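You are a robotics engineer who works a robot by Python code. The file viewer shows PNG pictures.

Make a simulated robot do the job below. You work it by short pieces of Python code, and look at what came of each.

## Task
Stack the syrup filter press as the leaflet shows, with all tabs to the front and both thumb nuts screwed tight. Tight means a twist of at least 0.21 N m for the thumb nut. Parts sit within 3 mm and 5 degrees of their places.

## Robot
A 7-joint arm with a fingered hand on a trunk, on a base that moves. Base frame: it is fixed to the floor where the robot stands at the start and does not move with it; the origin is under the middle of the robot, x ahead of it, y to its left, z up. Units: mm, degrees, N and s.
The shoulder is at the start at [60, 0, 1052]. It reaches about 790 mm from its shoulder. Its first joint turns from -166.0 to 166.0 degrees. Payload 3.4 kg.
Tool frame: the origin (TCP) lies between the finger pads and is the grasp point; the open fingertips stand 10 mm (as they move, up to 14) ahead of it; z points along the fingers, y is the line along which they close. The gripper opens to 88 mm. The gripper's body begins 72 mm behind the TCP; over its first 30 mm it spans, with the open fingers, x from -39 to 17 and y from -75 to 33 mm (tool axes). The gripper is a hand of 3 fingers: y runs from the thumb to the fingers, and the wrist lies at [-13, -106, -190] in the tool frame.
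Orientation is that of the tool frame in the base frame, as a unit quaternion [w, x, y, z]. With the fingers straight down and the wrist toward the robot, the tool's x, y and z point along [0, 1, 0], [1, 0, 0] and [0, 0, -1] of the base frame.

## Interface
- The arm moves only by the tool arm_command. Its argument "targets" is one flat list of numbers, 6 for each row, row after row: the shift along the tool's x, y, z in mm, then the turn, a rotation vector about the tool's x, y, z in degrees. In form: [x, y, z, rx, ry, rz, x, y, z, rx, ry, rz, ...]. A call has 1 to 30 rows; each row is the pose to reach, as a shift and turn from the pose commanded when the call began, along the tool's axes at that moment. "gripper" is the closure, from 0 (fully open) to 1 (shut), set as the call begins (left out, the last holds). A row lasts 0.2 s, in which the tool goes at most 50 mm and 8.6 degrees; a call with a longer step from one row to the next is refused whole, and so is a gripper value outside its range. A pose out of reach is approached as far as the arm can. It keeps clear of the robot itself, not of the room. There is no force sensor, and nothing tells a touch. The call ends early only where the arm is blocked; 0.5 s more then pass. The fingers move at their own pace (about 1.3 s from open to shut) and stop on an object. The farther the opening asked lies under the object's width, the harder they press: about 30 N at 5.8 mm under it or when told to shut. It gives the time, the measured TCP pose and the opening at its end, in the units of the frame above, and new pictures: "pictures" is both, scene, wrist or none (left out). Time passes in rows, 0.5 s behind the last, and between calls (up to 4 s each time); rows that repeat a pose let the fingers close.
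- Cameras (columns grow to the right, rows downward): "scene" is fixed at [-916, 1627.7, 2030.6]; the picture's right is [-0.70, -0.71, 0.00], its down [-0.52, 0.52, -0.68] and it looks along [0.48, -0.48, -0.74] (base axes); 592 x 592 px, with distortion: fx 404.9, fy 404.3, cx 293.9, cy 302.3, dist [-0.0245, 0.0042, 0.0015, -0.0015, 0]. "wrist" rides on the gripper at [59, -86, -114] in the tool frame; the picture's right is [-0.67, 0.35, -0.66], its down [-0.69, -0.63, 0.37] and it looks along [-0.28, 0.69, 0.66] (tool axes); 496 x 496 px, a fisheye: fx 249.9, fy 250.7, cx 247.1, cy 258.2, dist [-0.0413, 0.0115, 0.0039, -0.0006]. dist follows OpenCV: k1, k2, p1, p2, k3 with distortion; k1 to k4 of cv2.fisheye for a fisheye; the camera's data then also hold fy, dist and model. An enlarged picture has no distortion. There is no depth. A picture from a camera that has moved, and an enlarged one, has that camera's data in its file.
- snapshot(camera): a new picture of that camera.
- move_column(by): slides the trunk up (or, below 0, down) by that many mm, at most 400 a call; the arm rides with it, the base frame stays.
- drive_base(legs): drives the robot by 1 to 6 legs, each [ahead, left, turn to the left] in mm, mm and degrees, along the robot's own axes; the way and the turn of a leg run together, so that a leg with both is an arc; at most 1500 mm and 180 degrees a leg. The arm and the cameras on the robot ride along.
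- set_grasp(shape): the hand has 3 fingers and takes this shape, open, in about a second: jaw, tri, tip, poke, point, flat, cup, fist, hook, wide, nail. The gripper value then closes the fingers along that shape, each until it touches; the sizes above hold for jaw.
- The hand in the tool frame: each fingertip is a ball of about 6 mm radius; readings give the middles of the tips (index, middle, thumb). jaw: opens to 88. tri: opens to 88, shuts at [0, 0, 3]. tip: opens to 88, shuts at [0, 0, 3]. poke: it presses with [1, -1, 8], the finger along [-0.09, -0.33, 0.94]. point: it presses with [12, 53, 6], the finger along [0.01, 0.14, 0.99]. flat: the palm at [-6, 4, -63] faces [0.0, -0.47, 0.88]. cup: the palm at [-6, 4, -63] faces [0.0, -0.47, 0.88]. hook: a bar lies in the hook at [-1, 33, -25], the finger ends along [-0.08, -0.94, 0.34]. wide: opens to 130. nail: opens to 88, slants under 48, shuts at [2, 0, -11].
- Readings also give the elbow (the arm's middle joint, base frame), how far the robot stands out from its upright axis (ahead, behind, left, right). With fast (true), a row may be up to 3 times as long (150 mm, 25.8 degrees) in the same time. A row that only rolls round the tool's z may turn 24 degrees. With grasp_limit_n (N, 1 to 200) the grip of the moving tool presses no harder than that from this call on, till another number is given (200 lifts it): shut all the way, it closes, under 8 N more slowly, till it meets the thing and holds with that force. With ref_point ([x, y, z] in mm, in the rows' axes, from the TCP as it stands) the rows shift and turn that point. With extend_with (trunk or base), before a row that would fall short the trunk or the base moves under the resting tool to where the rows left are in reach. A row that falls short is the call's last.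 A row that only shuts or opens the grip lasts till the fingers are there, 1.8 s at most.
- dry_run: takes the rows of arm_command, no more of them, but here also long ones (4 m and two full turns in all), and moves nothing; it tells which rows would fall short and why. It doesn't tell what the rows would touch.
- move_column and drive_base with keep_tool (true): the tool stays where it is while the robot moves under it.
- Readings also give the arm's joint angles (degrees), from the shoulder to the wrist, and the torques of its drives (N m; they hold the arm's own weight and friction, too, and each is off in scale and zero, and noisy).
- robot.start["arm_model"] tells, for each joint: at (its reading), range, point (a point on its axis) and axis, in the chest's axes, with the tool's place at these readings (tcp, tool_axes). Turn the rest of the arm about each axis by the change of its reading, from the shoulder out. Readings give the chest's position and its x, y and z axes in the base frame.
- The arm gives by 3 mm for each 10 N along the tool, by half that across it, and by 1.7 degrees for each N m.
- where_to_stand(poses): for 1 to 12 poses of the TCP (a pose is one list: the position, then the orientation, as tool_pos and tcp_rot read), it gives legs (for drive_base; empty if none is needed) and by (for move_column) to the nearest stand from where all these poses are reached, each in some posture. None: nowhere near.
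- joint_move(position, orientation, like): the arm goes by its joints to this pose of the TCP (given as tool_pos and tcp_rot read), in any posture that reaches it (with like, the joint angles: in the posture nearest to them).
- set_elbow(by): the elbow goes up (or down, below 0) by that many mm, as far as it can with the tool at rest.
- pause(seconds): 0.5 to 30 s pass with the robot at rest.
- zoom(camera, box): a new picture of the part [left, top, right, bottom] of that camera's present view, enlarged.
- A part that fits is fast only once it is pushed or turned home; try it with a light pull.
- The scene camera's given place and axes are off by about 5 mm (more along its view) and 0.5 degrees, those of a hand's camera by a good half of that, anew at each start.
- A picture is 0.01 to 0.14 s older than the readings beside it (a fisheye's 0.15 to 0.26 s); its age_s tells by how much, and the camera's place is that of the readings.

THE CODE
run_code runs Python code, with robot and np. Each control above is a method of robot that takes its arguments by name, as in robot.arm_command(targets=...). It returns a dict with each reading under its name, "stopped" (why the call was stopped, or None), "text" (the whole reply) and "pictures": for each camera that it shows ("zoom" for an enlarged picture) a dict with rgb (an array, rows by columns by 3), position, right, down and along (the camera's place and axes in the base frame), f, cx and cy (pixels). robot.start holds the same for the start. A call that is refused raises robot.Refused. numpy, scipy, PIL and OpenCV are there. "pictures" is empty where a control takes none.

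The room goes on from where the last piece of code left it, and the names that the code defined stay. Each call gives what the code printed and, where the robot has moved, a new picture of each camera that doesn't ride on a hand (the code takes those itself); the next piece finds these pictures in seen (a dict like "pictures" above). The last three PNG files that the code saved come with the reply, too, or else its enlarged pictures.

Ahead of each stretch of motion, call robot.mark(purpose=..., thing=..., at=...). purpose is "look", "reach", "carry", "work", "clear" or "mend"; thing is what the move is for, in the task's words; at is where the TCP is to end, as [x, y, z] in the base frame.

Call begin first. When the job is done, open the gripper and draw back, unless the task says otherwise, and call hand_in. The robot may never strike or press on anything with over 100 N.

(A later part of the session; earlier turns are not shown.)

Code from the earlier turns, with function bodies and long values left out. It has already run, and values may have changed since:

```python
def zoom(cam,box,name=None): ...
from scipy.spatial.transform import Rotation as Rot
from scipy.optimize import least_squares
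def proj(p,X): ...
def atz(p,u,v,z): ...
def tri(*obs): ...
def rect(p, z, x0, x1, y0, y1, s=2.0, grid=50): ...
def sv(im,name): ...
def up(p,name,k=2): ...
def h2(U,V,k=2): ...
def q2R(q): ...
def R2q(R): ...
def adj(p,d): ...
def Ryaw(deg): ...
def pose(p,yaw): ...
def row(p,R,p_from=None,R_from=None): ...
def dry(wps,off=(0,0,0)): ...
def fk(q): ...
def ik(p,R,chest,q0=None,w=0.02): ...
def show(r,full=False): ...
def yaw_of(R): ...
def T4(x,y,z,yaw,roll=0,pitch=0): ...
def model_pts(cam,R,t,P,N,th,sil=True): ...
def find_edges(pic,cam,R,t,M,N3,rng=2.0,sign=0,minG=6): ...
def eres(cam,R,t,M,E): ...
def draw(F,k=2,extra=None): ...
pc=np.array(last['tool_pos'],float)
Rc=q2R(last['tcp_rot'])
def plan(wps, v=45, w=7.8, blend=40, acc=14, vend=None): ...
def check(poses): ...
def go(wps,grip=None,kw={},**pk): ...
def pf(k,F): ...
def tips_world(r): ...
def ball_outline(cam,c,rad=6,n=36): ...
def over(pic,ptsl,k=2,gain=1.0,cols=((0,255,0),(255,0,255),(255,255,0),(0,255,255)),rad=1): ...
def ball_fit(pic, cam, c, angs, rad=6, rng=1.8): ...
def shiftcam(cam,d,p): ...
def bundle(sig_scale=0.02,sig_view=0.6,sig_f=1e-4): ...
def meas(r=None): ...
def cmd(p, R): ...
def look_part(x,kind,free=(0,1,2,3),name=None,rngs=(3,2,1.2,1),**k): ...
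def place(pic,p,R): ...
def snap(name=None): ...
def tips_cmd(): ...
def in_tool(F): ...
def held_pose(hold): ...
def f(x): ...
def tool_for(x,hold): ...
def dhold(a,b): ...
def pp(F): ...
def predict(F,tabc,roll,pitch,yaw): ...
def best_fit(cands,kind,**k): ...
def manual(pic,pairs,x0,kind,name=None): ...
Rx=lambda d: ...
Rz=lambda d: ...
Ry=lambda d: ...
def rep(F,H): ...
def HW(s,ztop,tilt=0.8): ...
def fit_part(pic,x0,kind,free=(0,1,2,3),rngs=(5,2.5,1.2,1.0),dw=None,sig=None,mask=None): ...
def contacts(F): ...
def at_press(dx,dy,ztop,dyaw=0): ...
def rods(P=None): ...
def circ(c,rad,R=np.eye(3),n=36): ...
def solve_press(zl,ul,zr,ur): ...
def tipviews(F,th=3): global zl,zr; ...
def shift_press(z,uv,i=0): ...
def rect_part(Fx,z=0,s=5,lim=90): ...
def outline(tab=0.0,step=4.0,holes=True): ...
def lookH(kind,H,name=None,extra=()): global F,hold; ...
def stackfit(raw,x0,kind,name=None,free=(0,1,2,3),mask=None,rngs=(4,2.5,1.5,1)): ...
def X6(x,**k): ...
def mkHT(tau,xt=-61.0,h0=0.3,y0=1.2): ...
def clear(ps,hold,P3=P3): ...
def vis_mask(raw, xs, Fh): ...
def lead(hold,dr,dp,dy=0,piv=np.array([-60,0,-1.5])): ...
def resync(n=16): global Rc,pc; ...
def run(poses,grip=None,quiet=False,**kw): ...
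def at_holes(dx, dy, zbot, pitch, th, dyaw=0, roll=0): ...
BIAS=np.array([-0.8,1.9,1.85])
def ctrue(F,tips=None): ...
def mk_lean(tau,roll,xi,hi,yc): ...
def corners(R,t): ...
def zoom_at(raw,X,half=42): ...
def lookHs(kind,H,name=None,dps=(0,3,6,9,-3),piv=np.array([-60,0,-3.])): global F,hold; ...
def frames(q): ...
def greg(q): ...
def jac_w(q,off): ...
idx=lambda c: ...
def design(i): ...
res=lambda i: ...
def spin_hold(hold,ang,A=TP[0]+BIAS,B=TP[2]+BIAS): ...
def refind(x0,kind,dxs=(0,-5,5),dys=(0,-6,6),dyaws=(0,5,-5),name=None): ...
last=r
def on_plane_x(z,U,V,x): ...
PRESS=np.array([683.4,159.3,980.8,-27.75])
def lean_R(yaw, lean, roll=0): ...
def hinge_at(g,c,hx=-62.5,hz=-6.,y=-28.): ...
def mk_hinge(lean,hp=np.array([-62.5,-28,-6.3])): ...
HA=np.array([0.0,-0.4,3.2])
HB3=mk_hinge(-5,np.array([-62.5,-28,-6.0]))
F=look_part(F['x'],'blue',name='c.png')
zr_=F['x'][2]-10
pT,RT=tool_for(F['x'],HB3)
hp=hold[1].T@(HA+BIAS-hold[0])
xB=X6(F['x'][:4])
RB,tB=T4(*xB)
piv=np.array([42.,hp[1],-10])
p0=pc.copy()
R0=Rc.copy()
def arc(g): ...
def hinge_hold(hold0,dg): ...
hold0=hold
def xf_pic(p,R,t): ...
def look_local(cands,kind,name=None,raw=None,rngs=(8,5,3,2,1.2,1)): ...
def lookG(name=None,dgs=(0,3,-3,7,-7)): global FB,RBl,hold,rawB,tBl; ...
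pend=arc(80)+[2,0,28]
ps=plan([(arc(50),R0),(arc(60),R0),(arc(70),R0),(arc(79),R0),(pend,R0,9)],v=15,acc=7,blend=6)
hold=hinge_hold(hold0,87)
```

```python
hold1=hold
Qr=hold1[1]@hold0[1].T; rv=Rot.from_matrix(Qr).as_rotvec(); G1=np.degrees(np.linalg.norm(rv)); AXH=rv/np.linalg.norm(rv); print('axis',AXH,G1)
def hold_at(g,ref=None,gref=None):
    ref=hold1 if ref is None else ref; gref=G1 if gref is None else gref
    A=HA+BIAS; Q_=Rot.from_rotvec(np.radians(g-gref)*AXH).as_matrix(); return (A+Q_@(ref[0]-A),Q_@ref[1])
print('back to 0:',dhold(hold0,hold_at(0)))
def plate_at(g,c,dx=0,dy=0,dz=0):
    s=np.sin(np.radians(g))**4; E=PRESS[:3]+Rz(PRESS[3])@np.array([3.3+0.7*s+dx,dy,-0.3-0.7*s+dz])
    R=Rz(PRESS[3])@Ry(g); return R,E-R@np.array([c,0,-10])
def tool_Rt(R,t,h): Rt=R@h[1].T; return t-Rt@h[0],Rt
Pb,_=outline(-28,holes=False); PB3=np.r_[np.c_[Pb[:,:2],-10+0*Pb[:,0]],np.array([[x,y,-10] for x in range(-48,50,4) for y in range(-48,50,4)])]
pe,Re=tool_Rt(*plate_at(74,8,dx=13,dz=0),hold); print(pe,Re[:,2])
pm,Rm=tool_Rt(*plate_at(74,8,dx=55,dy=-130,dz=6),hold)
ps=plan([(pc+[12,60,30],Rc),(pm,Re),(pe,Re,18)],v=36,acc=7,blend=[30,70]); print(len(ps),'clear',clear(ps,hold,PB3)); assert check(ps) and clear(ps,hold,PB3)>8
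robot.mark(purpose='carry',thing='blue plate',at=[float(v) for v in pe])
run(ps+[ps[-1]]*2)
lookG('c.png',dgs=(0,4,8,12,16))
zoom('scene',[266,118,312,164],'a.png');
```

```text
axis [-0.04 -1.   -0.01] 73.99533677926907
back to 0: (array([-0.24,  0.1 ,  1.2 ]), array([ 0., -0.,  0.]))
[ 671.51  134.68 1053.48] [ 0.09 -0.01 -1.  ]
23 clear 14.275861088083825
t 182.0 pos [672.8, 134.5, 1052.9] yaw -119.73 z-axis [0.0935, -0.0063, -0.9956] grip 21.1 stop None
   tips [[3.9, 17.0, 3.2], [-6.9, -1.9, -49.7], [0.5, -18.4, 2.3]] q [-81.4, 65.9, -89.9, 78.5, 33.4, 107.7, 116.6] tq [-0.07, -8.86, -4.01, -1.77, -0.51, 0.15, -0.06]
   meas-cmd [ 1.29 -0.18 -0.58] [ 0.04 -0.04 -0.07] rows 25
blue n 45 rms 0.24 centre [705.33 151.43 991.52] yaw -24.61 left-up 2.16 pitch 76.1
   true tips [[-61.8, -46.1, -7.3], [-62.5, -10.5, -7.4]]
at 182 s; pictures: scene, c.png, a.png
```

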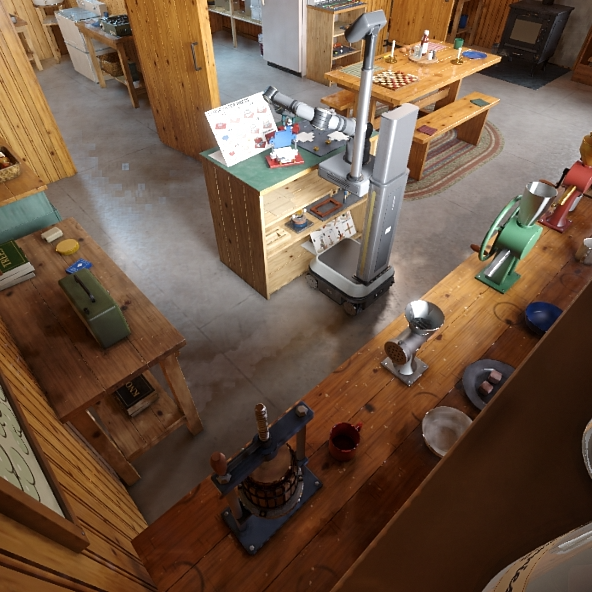

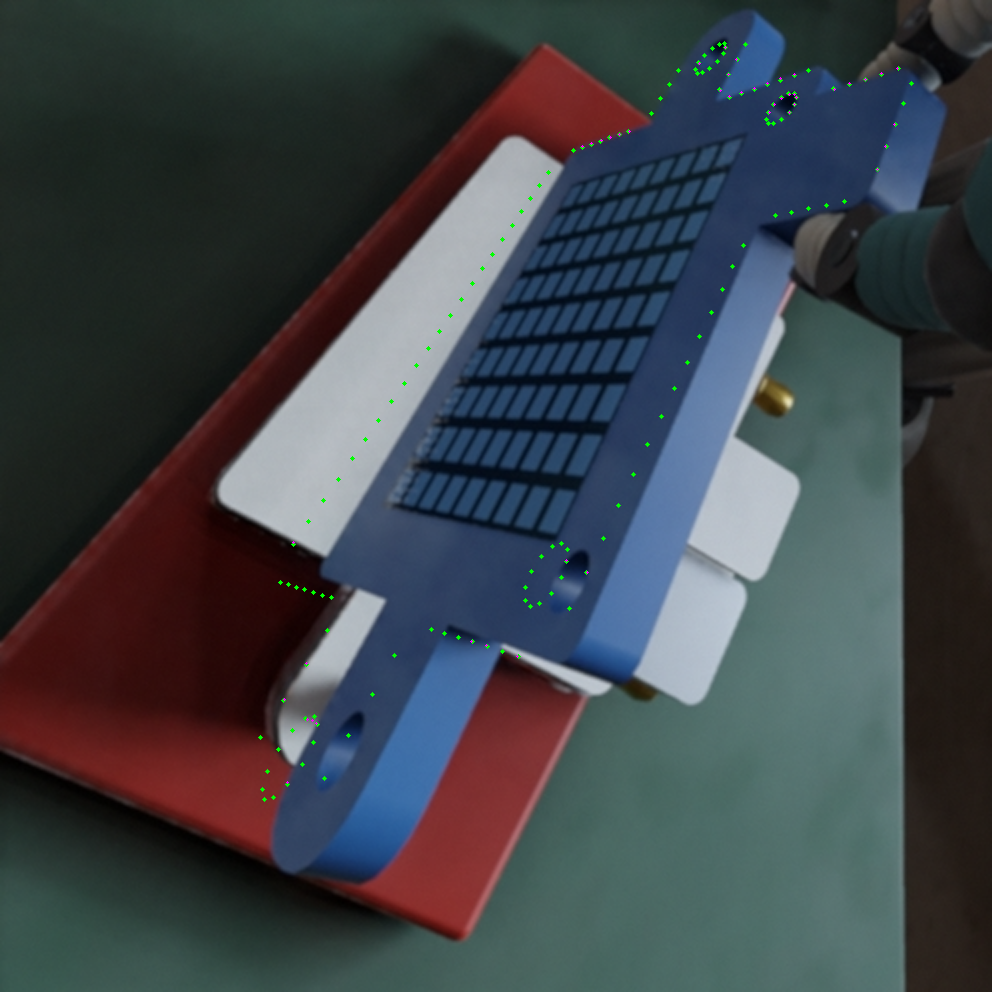

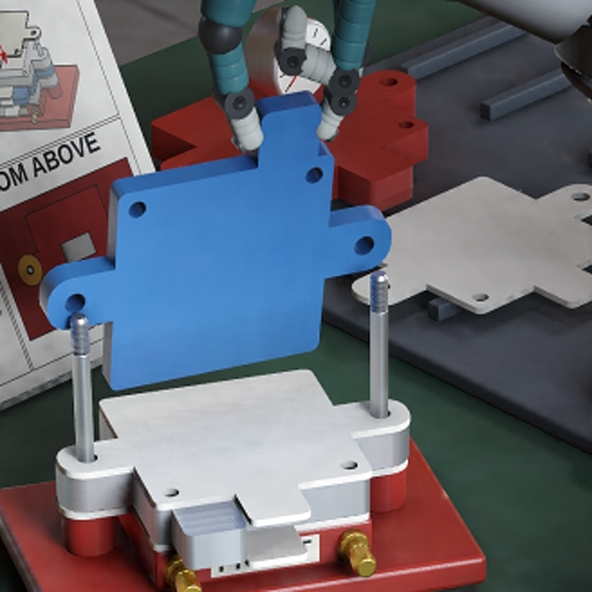

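```python
prs=[((0,68,0),(340,750)),((-41,41,0),(571,582)),((0,-68,0),(715,55)),((-41,-41,0),(787,104)),((13,50,0),(385,598)),((-13,50,0),(447,627)),((-50,-14,0),(762,225))]
Mo=np.array([p[0] for p in prs],float); U=np.array([h2(*p[1]) for p in prs]); picl=FB['pic']
s=least_squares(lambda x:(proj(picl,(T4(*x)[0]@Mo.T).T+T4(*x)[1])-U).ravel(),FB['x']); print(s.x,np.abs(s.fun).max())
Ra,ta=T4(*FB['x']); Rl=RBl@Ra.T; tl=tBl-Rl@ta; R2,t2=T4(*s.x); hold=(Rc.T@(tl+Rl@t2-pc),Rc.T@Rl@R2)
lookG('c.png',dgs=(0,))
def vis_mask2(raw,xs,Rh,th):
    Rs,ts=T4(*xs); o=raw['position']
    def m(P):
        X=(Rs@np.c_[P[:,:2],0*P[:,0]].T).T+ts; hid=np.zeros(len(P),bool)
        for zz in (0,-5,-10):
            a=(o-th)@Rh-[0,0,zz]; B=(X-th)@Rh-[0,0,zz]; s=a[2]/(a[2]-B[:,2]); Q=a+s[:,None]*(B-a)
            hid|=(s>0)&(s<1)&(((np.abs(Q[:,0])<53)&(np.abs(Q[:,1])<53))|((np.abs(Q[:,0])<16)&(np.abs(Q[:,1])<84))|((Q[:,0]<-40)&(Q[:,0]>-80)&(Q[:,1]<-10)&(Q[:,1]>-46)))
        return ~hid
    return m
xs=X6(at_press(0,0,PRESS[2]-64.7)); G4=stackfit(rawB,xs,'paper','b.png',mask=vis_mask2(rawB,xs,RBl,tBl),rngs=(8,5,3,1.5,1)); print(xs)
```

```text
[-0.65  1.23 -4.65  1.13 -5.62  3.33] 1.837828579644082
blue n 133 rms 0.18 centre [701.38 151.29 988.64] yaw -21.69 left-up -0.27 pitch 77.6
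   true tips [[-62.2, -45.8, -7.5], [-64.0, -10.3, -5.6]]
stack paper [683.16 157.55 917.16 -27.42   0.     0.  ] n 44 rms 0.03 bias 0.25
[683.4  159.3  916.1  -27.75   0.     0.  ]
at 182 s; pictures: c.png, b.png
```

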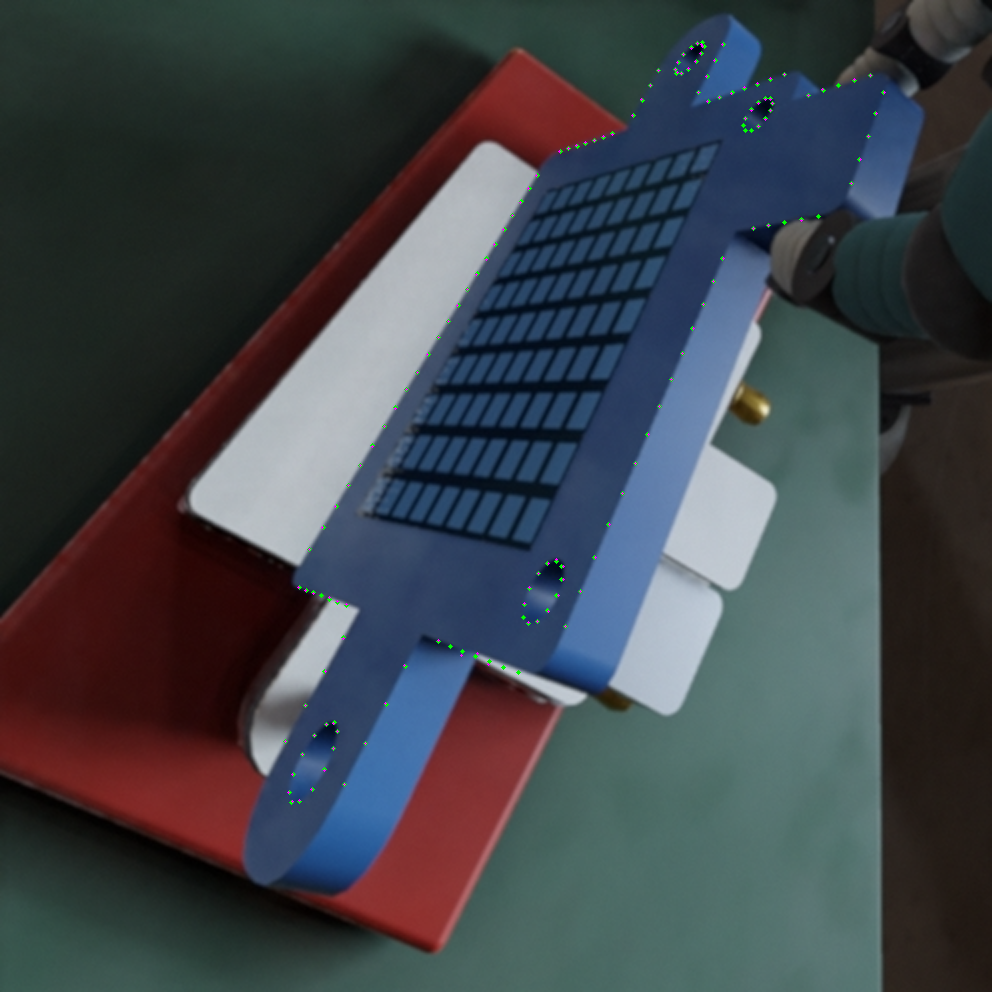

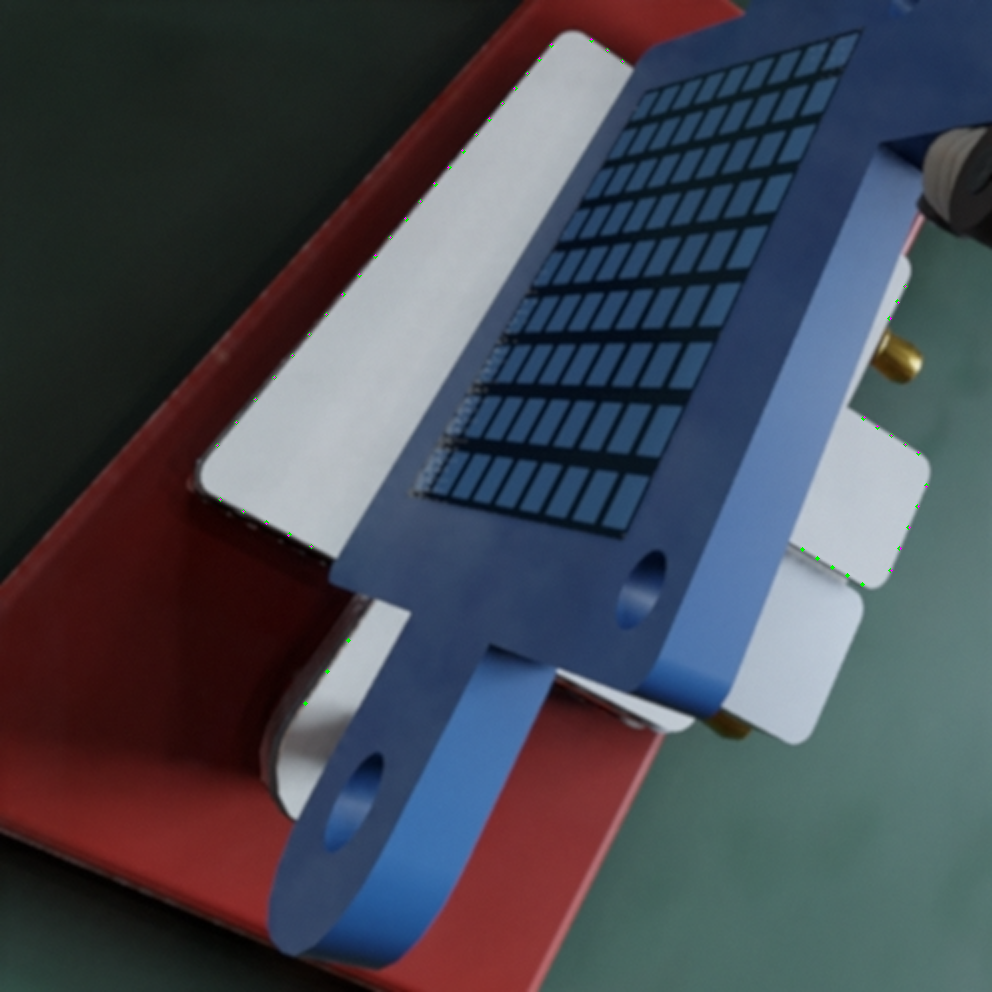

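```python
PRESS=np.array([683.0,157.9,981.8,-27.7])
def tips_in_plate():
    for c in rods():
        E=c+Rz(PRESS[3])@np.array([3.4,0,-0.4]); print('   tip edge in plate',((E-tBl)@RBl).round(1),' tip centre',((c-tBl)@RBl).round(1))
tips_in_plate()
def rehinge():
    global AXH,HA,hold1,G1
    T=np.array(last['fingertips']); a=T[2]-T[0]; AXH=a/np.linalg.norm(a); HA=(T[0]+T[2])/2; hold1=hold
    ey=RBl[:,1]; yaw=np.degrees(np.arctan2(-ey[0],ey[1])); ex=Rz(yaw).T@RBl[:,0]; G1=np.degrees(np.arctan2(-ex[2],ex[0]))
rehinge(); print(AXH,HA,G1)
def swing(gs,c=8,**k): return [tool_Rt(*plate_at(g,c,**k),hold_at(g)) for g in gs]
a=tool_Rt(*plate_at(G1,8,dx=4),hold)
ps=[((pc+a[0])/2,Rot.from_rotvec(0.5*Rot.from_matrix(a[1]@Rc.T).as_rotvec()).as_matrix()@Rc),a]+swing([G1-1,72,66,60,54,50,50,50])
for p,R in ps: print(p,yaw_of(R),R[:,2])
assert check(ps)
robot.mark(purpose='carry',thing='blue plate',at=[float(v) for v in ps[-1][0]])
run(ps); hold=hold_at(50)
lookG('c.png',dgs=(0,3,-3)); 
def stackG(name=None):
    global G4
    xs=X6(G4['x']); G4=stackfit(rawB,xs,'paper',name,mask=vis_mask2(rawB,xs,RBl,tBl),rngs=(6,4,2.5,1.5,1)); PRESS[:3]=G4['x'][:3]+[-0.16,0.35,64.66]
stackG('b.png'); tips_in_plate()
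zoom('scene',[266,120,310,164],'a.png');
```

```text
tip edge in plate [  4.8  66.7 -10.3]  tip centre [  3.7  67.  -13.5]
   tip edge in plate [  2.4 -68.6 -24.4]  tip centre [  1.3 -68.2 -27.6]
[-0.1  -1.   -0.03] [ 2.2  -0.7   2.75] 77.57201763906505
[ 668.53  135.75 1054.51] -122.66307037146647 [ 0.09 -0.01 -1.  ]
[ 665.56  136.81 1055.54] -125.67067887632605 [ 0.09 -0.01 -1.  ]
[ 660.92  139.24 1055.33] -125.6086151165799 [ 0.09 -0.01 -1.  ]
[ 655.96  141.82 1054.11] -125.31611192041241 [ 0.1  -0.01 -1.  ]
[ 649.6   145.13 1051.87] -124.91285885929045 [ 0.1  -0.01 -1.  ]
[ 643.48  148.32 1048.91] -124.49164482565976 [ 0.1 -0.  -1. ]
[ 637.68  151.34 1045.25] -124.05707269303525 [ 0.1  -0.   -0.99]
[ 634.02  153.25 1042.44] -123.7622871301472 [ 0.1   0.   -0.99]
[ 634.02  153.25 1042.44] -123.7622871301472 [ 0.1   0.   -0.99]
[ 634.02  153.25 1042.44] -123.7622871301472 [ 0.1   0.   -0.99]
t 184.0 pos [634.0, 152.8, 1042.3] yaw -123.76 z-axis [0.1026, -0.0062, -0.9947] grip 21.6 stop None
   tips [[5.6, 15.8, 4.1], [-6.9, -1.9, -49.7], [1.6, -18.0, 1.5]] q [-89.1, 60.2, -85.2, 84.9, 30.3, 106.1, 127.4] tq [-0.47, -7.9, -3.28, -2.16, -0.28, 0.66, -0.02]
   meas-cmd [-0.02 -0.45 -0.14] [-0.41 -0.11 -0.02] rows 10
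blue n 127 rms 0.18 centre [688.1  153.94 991.94] yaw -28.50 left-up -0.64 pitch 52.4
   true tips [[-61.0, -44.7, -8.0], [-65.3, -10.9, -6.1]]
stack paper [682.59 158.85 916.36 -27.45   0.     0.  ] n 30 rms 0.02 bias 0.25
   tip edge in plate [  5.3  70.1 -10.4]  tip centre [  2.9  70.  -12.9]
   tip edge in plate [  7.6 -65.9  -9.8]  tip centre [  5.2 -65.9 -12.3]
at 184 s; pictures: scene, c.png, b.png, a.png
```

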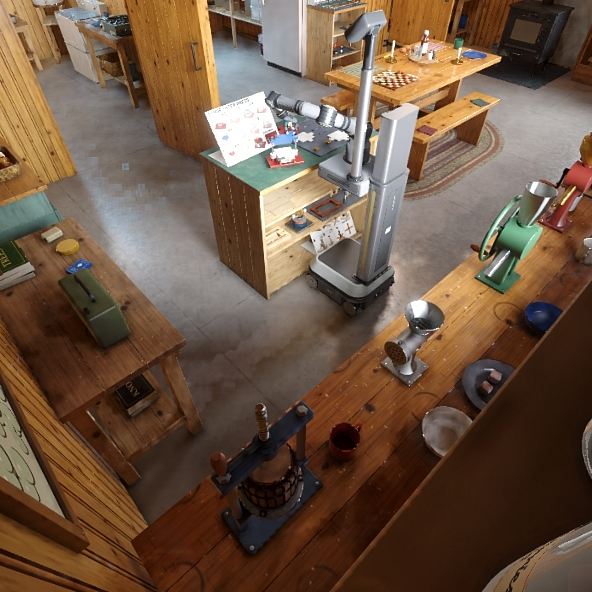

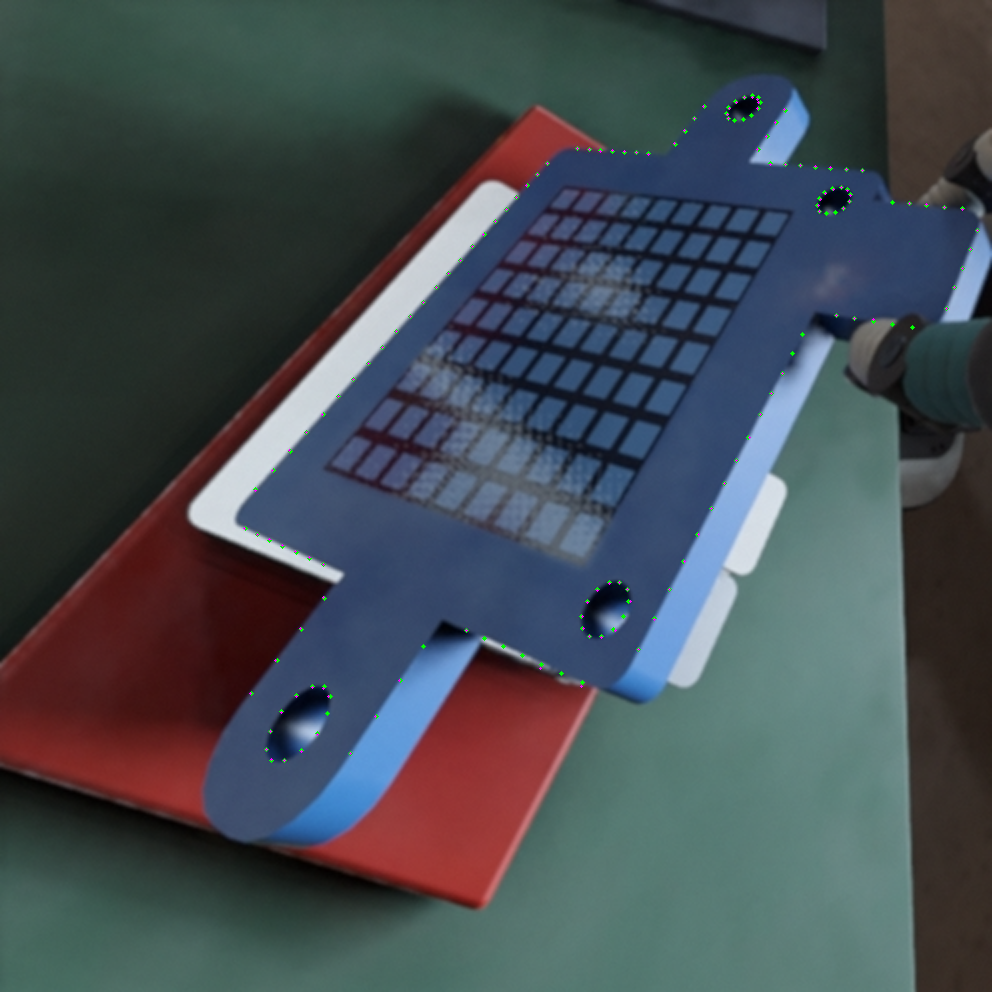

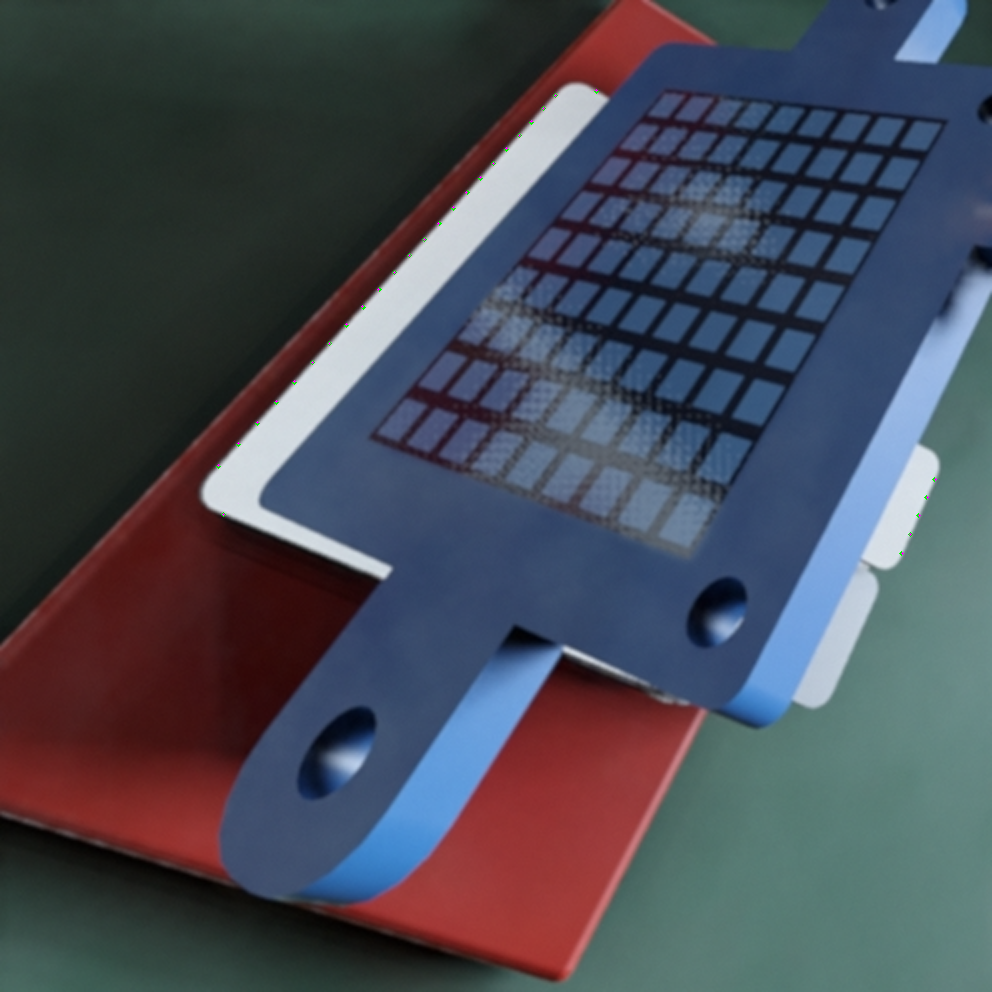

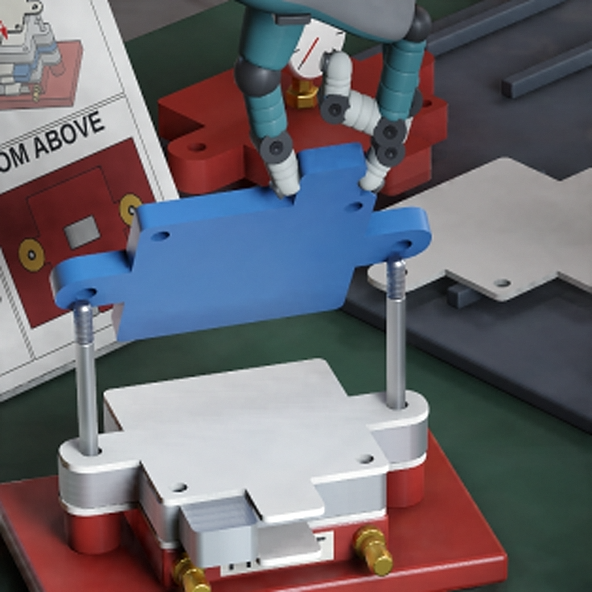

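```python
rehinge(); print(AXH,HA,G1)
PRESS[:2]=[682.8,158.4]
ps=swing([49],c=7)+swing([44,38,32,26,22,22,22],c=7.8)
print(ps[0][0]-pc,yaw_of(ps[0][1])-yaw_of(Rc)); print([round(yaw_of(R),1) for p,R in ps],ps[-1][1][:,2])
assert check(ps)
robot.mark(purpose='carry',thing='blue plate',at=[float(v) for v in ps[-1][0]])
run(ps); hold=hold_at(22)
lookG('c.png',dgs=(0,3,-3)); tips_in_plate()
zs=zoom('scene',[266,122,308,164],'a.png'); up(rawB,'b.png')
```

```text
[-0.12 -0.99 -0.08] [ 3.6 -1.1  2.8] 52.42456910516282
[-2.17  1.42 -2.62] 1.2539782410166112
[np.float64(-122.5), np.float64(-121.9), np.float64(-121.1), np.float64(-120.4), np.float64(-119.7), np.float64(-119.3), np.float64(-119.3), np.float64(-119.3)] [ 0.09 -0.01 -1.  ]
t 185.7 pos [612.8, 162.7, 1013.6] yaw -119.27 z-axis [0.0934, -0.0141, -0.9955] grip 21.3 stop None
   tips [[5.6, 15.8, 4.1], [-6.9, -1.9, -49.7], [4.4, -19.7, 3.0]] q [-95.2, 61.5, -83.6, 90.9, 30.8, 101.6, 127.0] tq [-1.18, -7.27, -3.41, -1.53, -0.37, 0.66, -0.02]
   meas-cmd [-0.31 -1.78 -0.84] [0.   0.04 0.06] rows 8
blue n 118 rms 0.18 centre [684.54 155.49 992.89] yaw -29.78 left-up -0.96 pitch 21.8
   true tips [[-62.1, -45.4, -9.0], [-64.6, -10.0, -7.0]]
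   tip edge in plate [  2.3  69.9 -11.1]  tip centre [ -1.1  69.8 -12. ]
   tip edge in plate [  7.7 -66.  -11.3]  tip centre [  4.4 -66.1 -12.2]
at 186 s; pictures: scene, c.png, a.png, b.png
```

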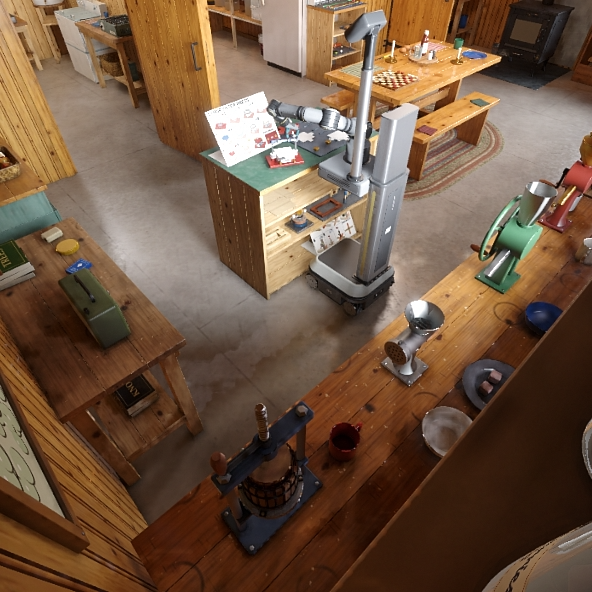

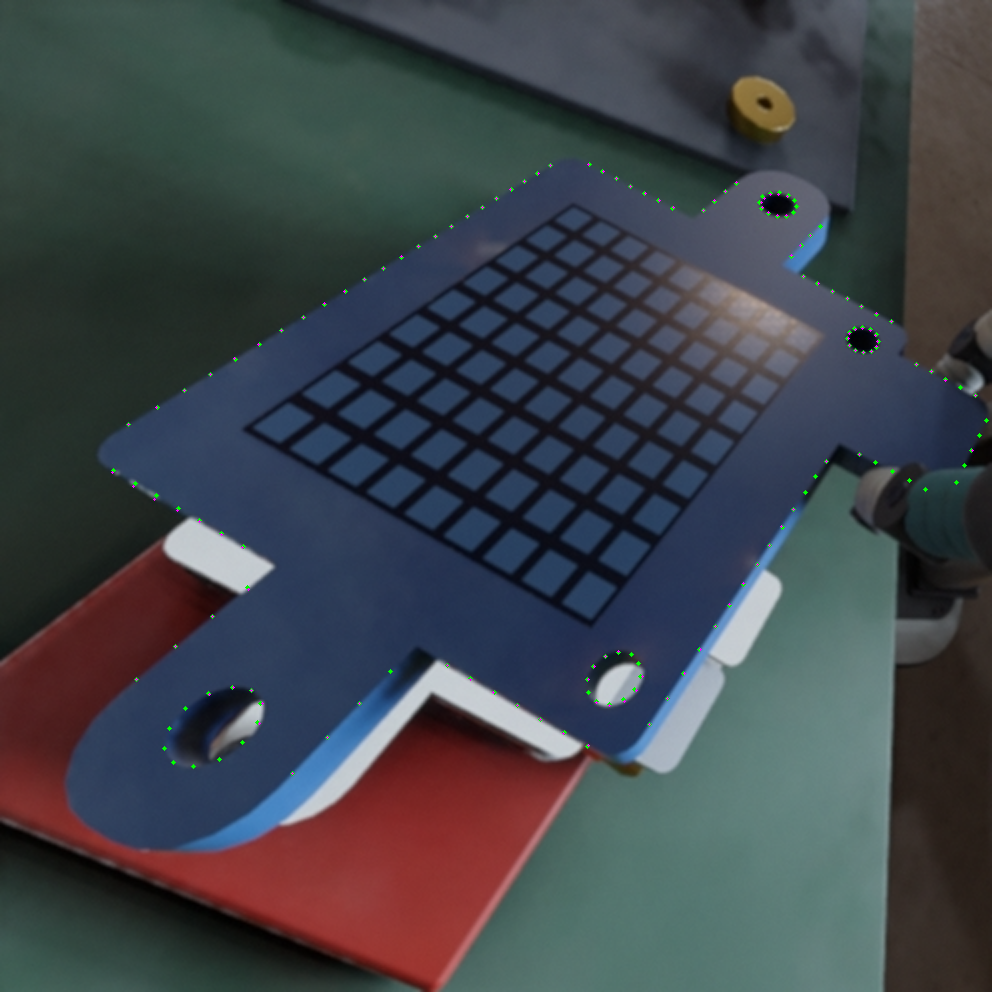

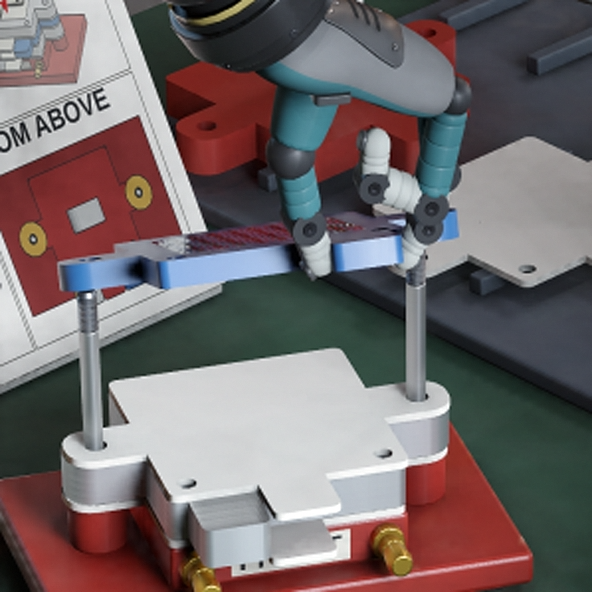

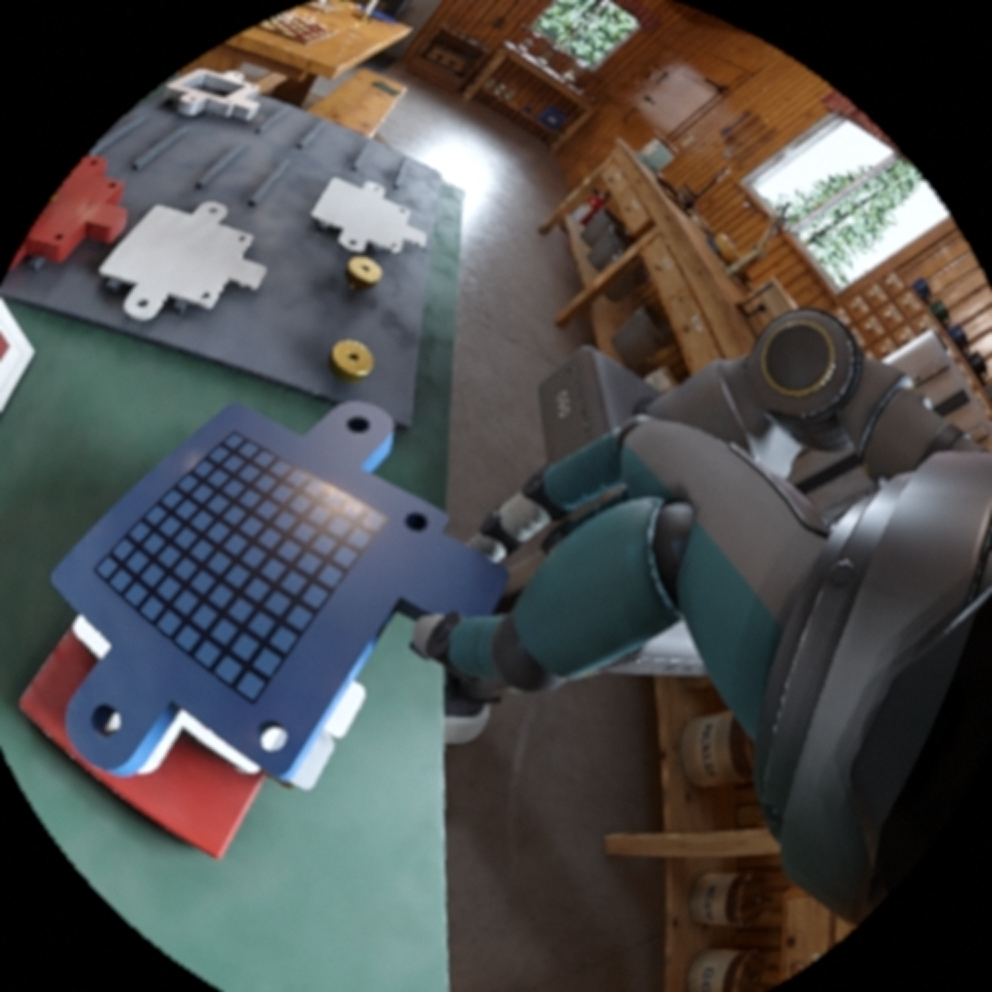

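```python
def vis_mask2(raw,xs,Rh,th,mg=1.0):
    Rs,ts=T4(*xs); o=raw['position']
    def m(P):
        X=(Rs@np.c_[P[:,:2],0*P[:,0]].T).T+ts; hid=np.zeros(len(P),bool)
        for zz in (0,-5,-10):
            a=(o-th)@Rh-[0,0,zz]; B=(X-th)@Rh-[0,0,zz]; s=a[2]/(a[2]-B[:,2]); Q=a+s[:,None]*(B-a)
            hid|=(s>0)&(s<1)&(((np.abs(Q[:,0])<50+mg)&(np.abs(Q[:,1])<50+mg))|(np.hypot(Q[:,0],np.maximum(np.abs(Q[:,1])-68,0))<13+mg)|((Q[:,0]<-40)&(Q[:,0]>-76-mg)&(Q[:,1]<-14+mg)&(Q[:,1]>-42-mg)))
        return ~hid
    return m
stackG('b.png'); print(PRESS); tips_in_plate()
def holeview(name='a.png'):
    c=rods()[0]; z=zoom_at(rawB,c[None],half=22)
    hb=tBl+RBl@np.array([0,68,-10.]); ht=tBl+RBl@np.array([0,68,0.])
    sv(over(z,[proj(z,circ(c,3)),proj(z,circ(hb,4.7,RBl)),proj(z,circ(ht,4.7,RBl)),proj(z,circ(c-[0,0,1],4))],gain=2.0),name); return z
zh=holeview()
```

```text
stack paper [683.46 159.12 917.02 -27.17   0.     0.  ] n 20 rms 0.03 bias 0.25
[683.3  159.47 981.68 -27.7 ]
   tip edge in plate [  1.9  71.1 -10.5]  tip centre [ -1.4  71.  -11.4]
   tip edge in plate [  7.3 -64.8 -10.7]  tip centre [  4.  -64.9 -11.6]
at 186 s; pictures: b.png, a.png
```

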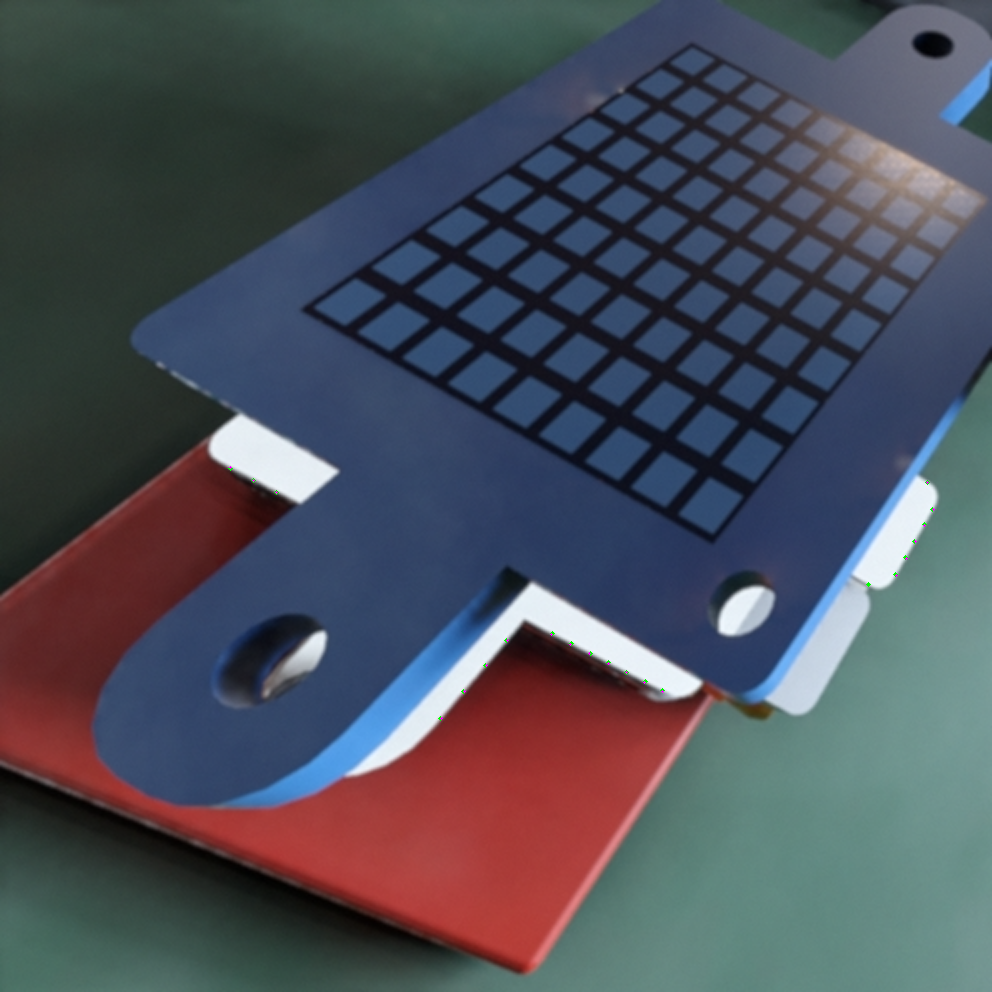

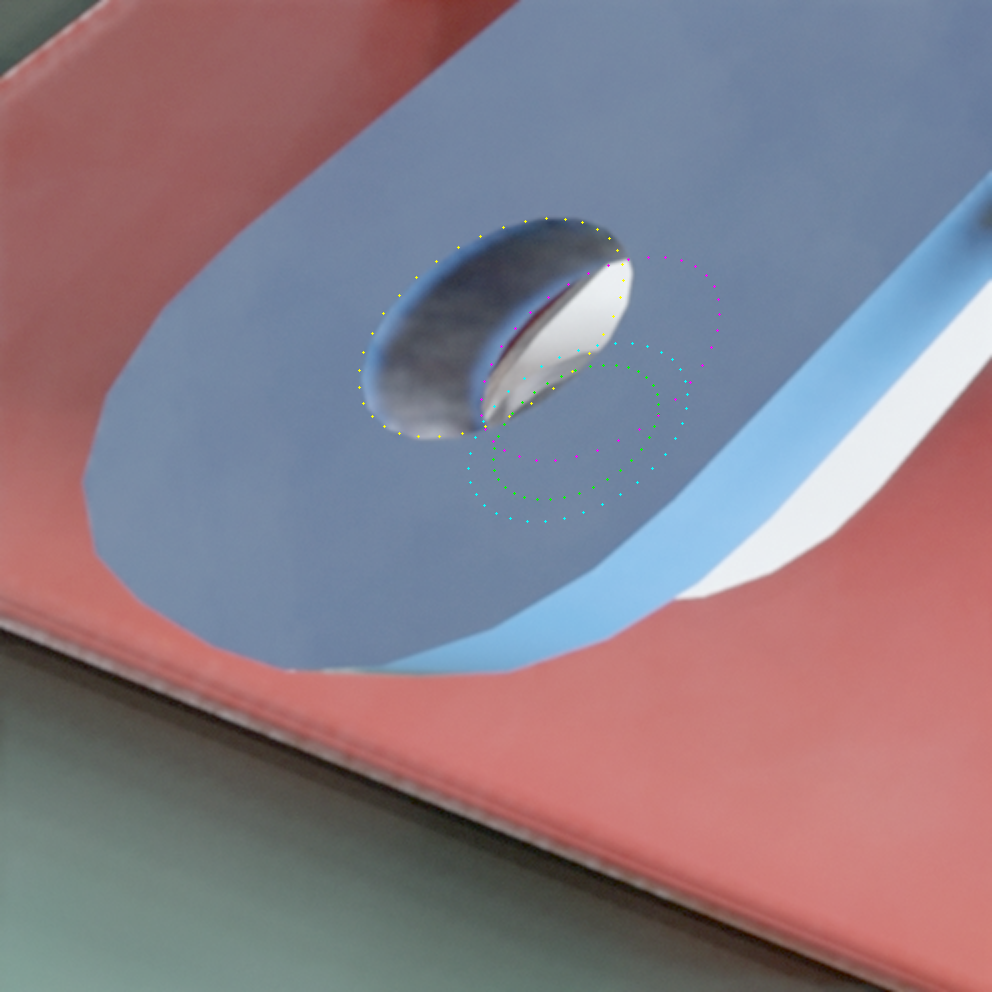

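```python
d=RBl[:,0]*7.0+Rz(PRESS[3])@np.array([0,1.2,0]); p0=pc.copy(); R0=Rc.copy()
ps=[(p0+d*s,Rz(2.5*s)@R0) for s in (0.3,0.65,1,1,1)]
robot.mark(purpose='work',thing='blue plate',at=[float(v) for v in ps[-1][0]])
hW=(RBl.copy(),tBl.copy()); run(ps)
def lookW(name='c.png',ds=(0,3,6),dgs=(0,4)):
    global hold,RBl,tBl,rawB,FB
    c=[(RBl@Ry(dg),tBl+RBl[:,0]*s-[0,0,dg*1.05]) for s in ds for dg in dgs]
    RBl,tBl,FB,rawB=look_local(c,'blue',name); hold=(Rc.T@(tBl-pc),Rc.T@RBl); lookG(name,dgs=(0,))
lookW(); stackG(); tips_in_plate(); zh=holeview('b.png')
zs=zoom('scene',[266,122,308,164],'a.png')
```

```text
t 187.2 pos [619.1, 162.0, 1010.9] yaw -116.91 z-axis [0.0947, -0.0166, -0.9954] grip 20.0 stop None
   tips [[-0.5, 16.0, 3.9], [-6.9, -1.9, -49.7], [4.4, -19.7, 3.0]] q [-94.8, 61.8, -83.1, 90.6, 29.9, 100.1, 125.1] tq [-0.53, -7.51, -3.4, -2.6, -0.24, 0.58, -0.01]
   meas-cmd [-0.18 -0.28 -0.94] [-0.36 -0.01 -0.09] rows 5
blue n 37 rms 0.18 centre [ 693.42  160.58 1003.39] yaw -32.09 left-up 3.46 pitch 27.5
   true tips [[-58.2, -55.4, -24.4], [-57.0, -19.4, -23.3]]
stack paper [683.35 159.11 917.29 -27.1    0.     0.  ] n 15 rms 0.05 bias 0.25
   tip edge in plate [  3.1  60.2 -27.2]  tip centre [ -0.1  60.  -28.4]
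   tip edge in plate [  8.5 -75.1 -15.1]  tip centre [  5.3 -75.3 -16.3]
at 187 s; pictures: scene, c.png, b.png, a.png
```

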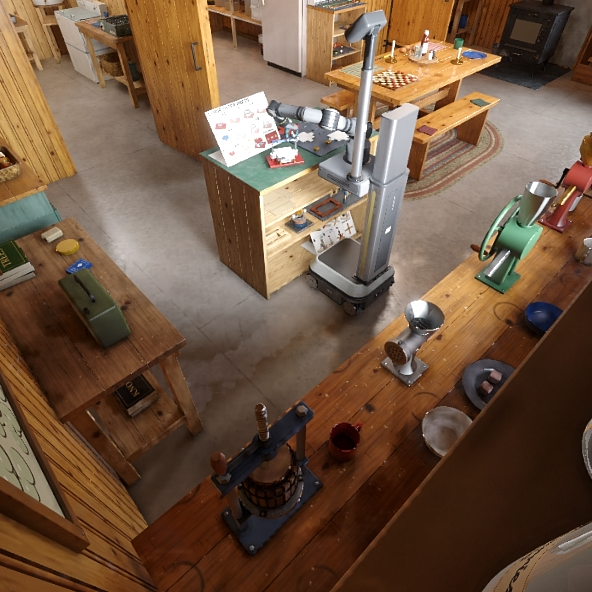

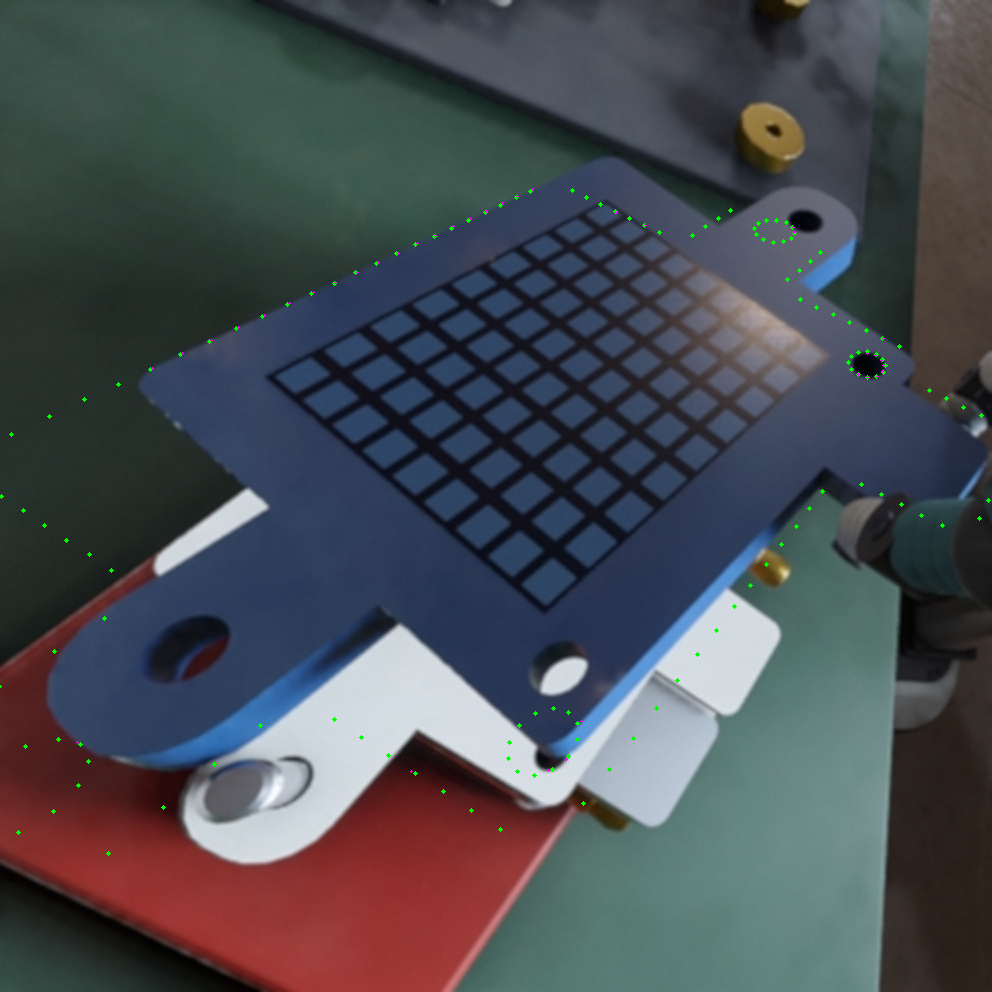

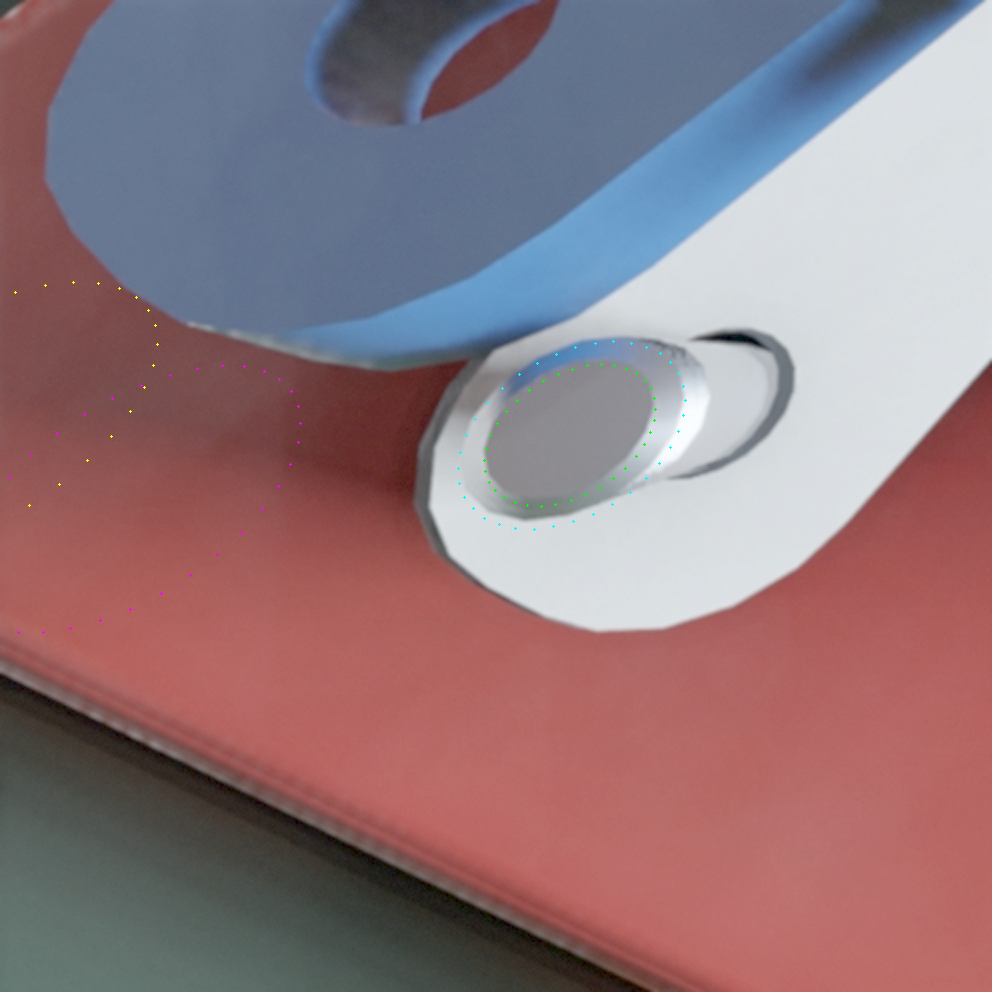

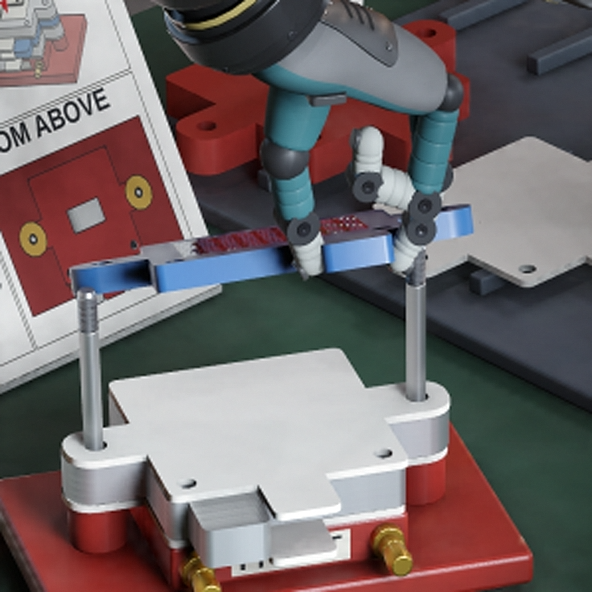

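```python
def manualG(prs,name='c.png'):
    global hold,RBl,tBl
    Mo=np.array([p[0] for p in prs],float); U=np.array([h2(*p[1]) for p in prs]); picl=FB['pic']
    s=least_squares(lambda x:(proj(picl,(T4(*x)[0]@Mo.T).T+T4(*x)[1])-U).ravel(),FB['x']); print('manual',np.abs(s.fun).max())
    Ra,ta=T4(*FB['x']); Rl=RBl@Ra.T; tl=tBl-Rl@ta; R2,t2=T4(*s.x); hold=(Rc.T@(tl+Rl@t2-pc),Rc.T@Rl@R2); lookG(name,dgs=(0,))
manualG([((0,68,0),(188,650)),((-41,41,0),(559,669)),((0,-68,0),(805,221)),((-41,-41,0),(868,365)),((13,50,0),(268,508)),((-13,50,0),(382,607)),((-50,-14,0),(826,470)),((13,-50,0),(718,225)),((-13,-50,0),(803,283))])
stackG('b.png'); print(PRESS); tips_in_plate(); print(last['text'])
```

```text
manual 1.56042896509382
blue n 125 rms 0.17 centre [687.31 146.53 988.4 ] yaw -35.58 left-up -4.61 pitch 21.9
   true tips [[-63.0, -45.6, -11.0], [-65.7, -10.0, -6.3]]
stack paper [683.38 159.08 917.29 -27.08   0.     0.  ] n 42 rms 0.09 bias 0.25
[683.22 159.43 981.95 -27.7 ]
   tip edge in plate [-15.3  76.2  -7. ]  tip centre [-18.6  75.7  -7.9]
   tip edge in plate [  6.1 -58.  -10. ]  tip centre [  2.8 -58.5 -10.9]
clock: 187.2
tool_pos: [619.1, 162.0, 1010.9]
tcp_rot: [-0.003, 0.971, -0.233, 0.048]
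grip_width: 20.0
shape: tip
fingertips: [[-0.5, 16.0, 3.9], [-6.9, -1.9, -49.7], [4.4, -19.7, 3.0]]
joint angles: [-94.8, 61.8, -83.1, 90.6, 29.9, 100.1, 125.1]
joint torques: [-0.53, -7.51, -3.4, -2.6, -0.24, 0.58, -0.01]
elbow: [330.1, 193.9, 1220.8]
joints allow a turn about the tool's z of: [60.0, -40.0]
trunk travel left (down, up): [-576.0, 14.0]
robot x, y, heading: [258.8, -38.7, -0.0]
stands out: [466.0, 267.0, 355.0, 257.0]
chest position: [258.6, -39.2, 1101.0]
chest axes: [[1.0, -0.0015, 0.0003], [0.0015, 1.0, -0.0013], [-0.0003, 0.0013, 1.0]]
at 187 s; pictures: c.png, b.png
```

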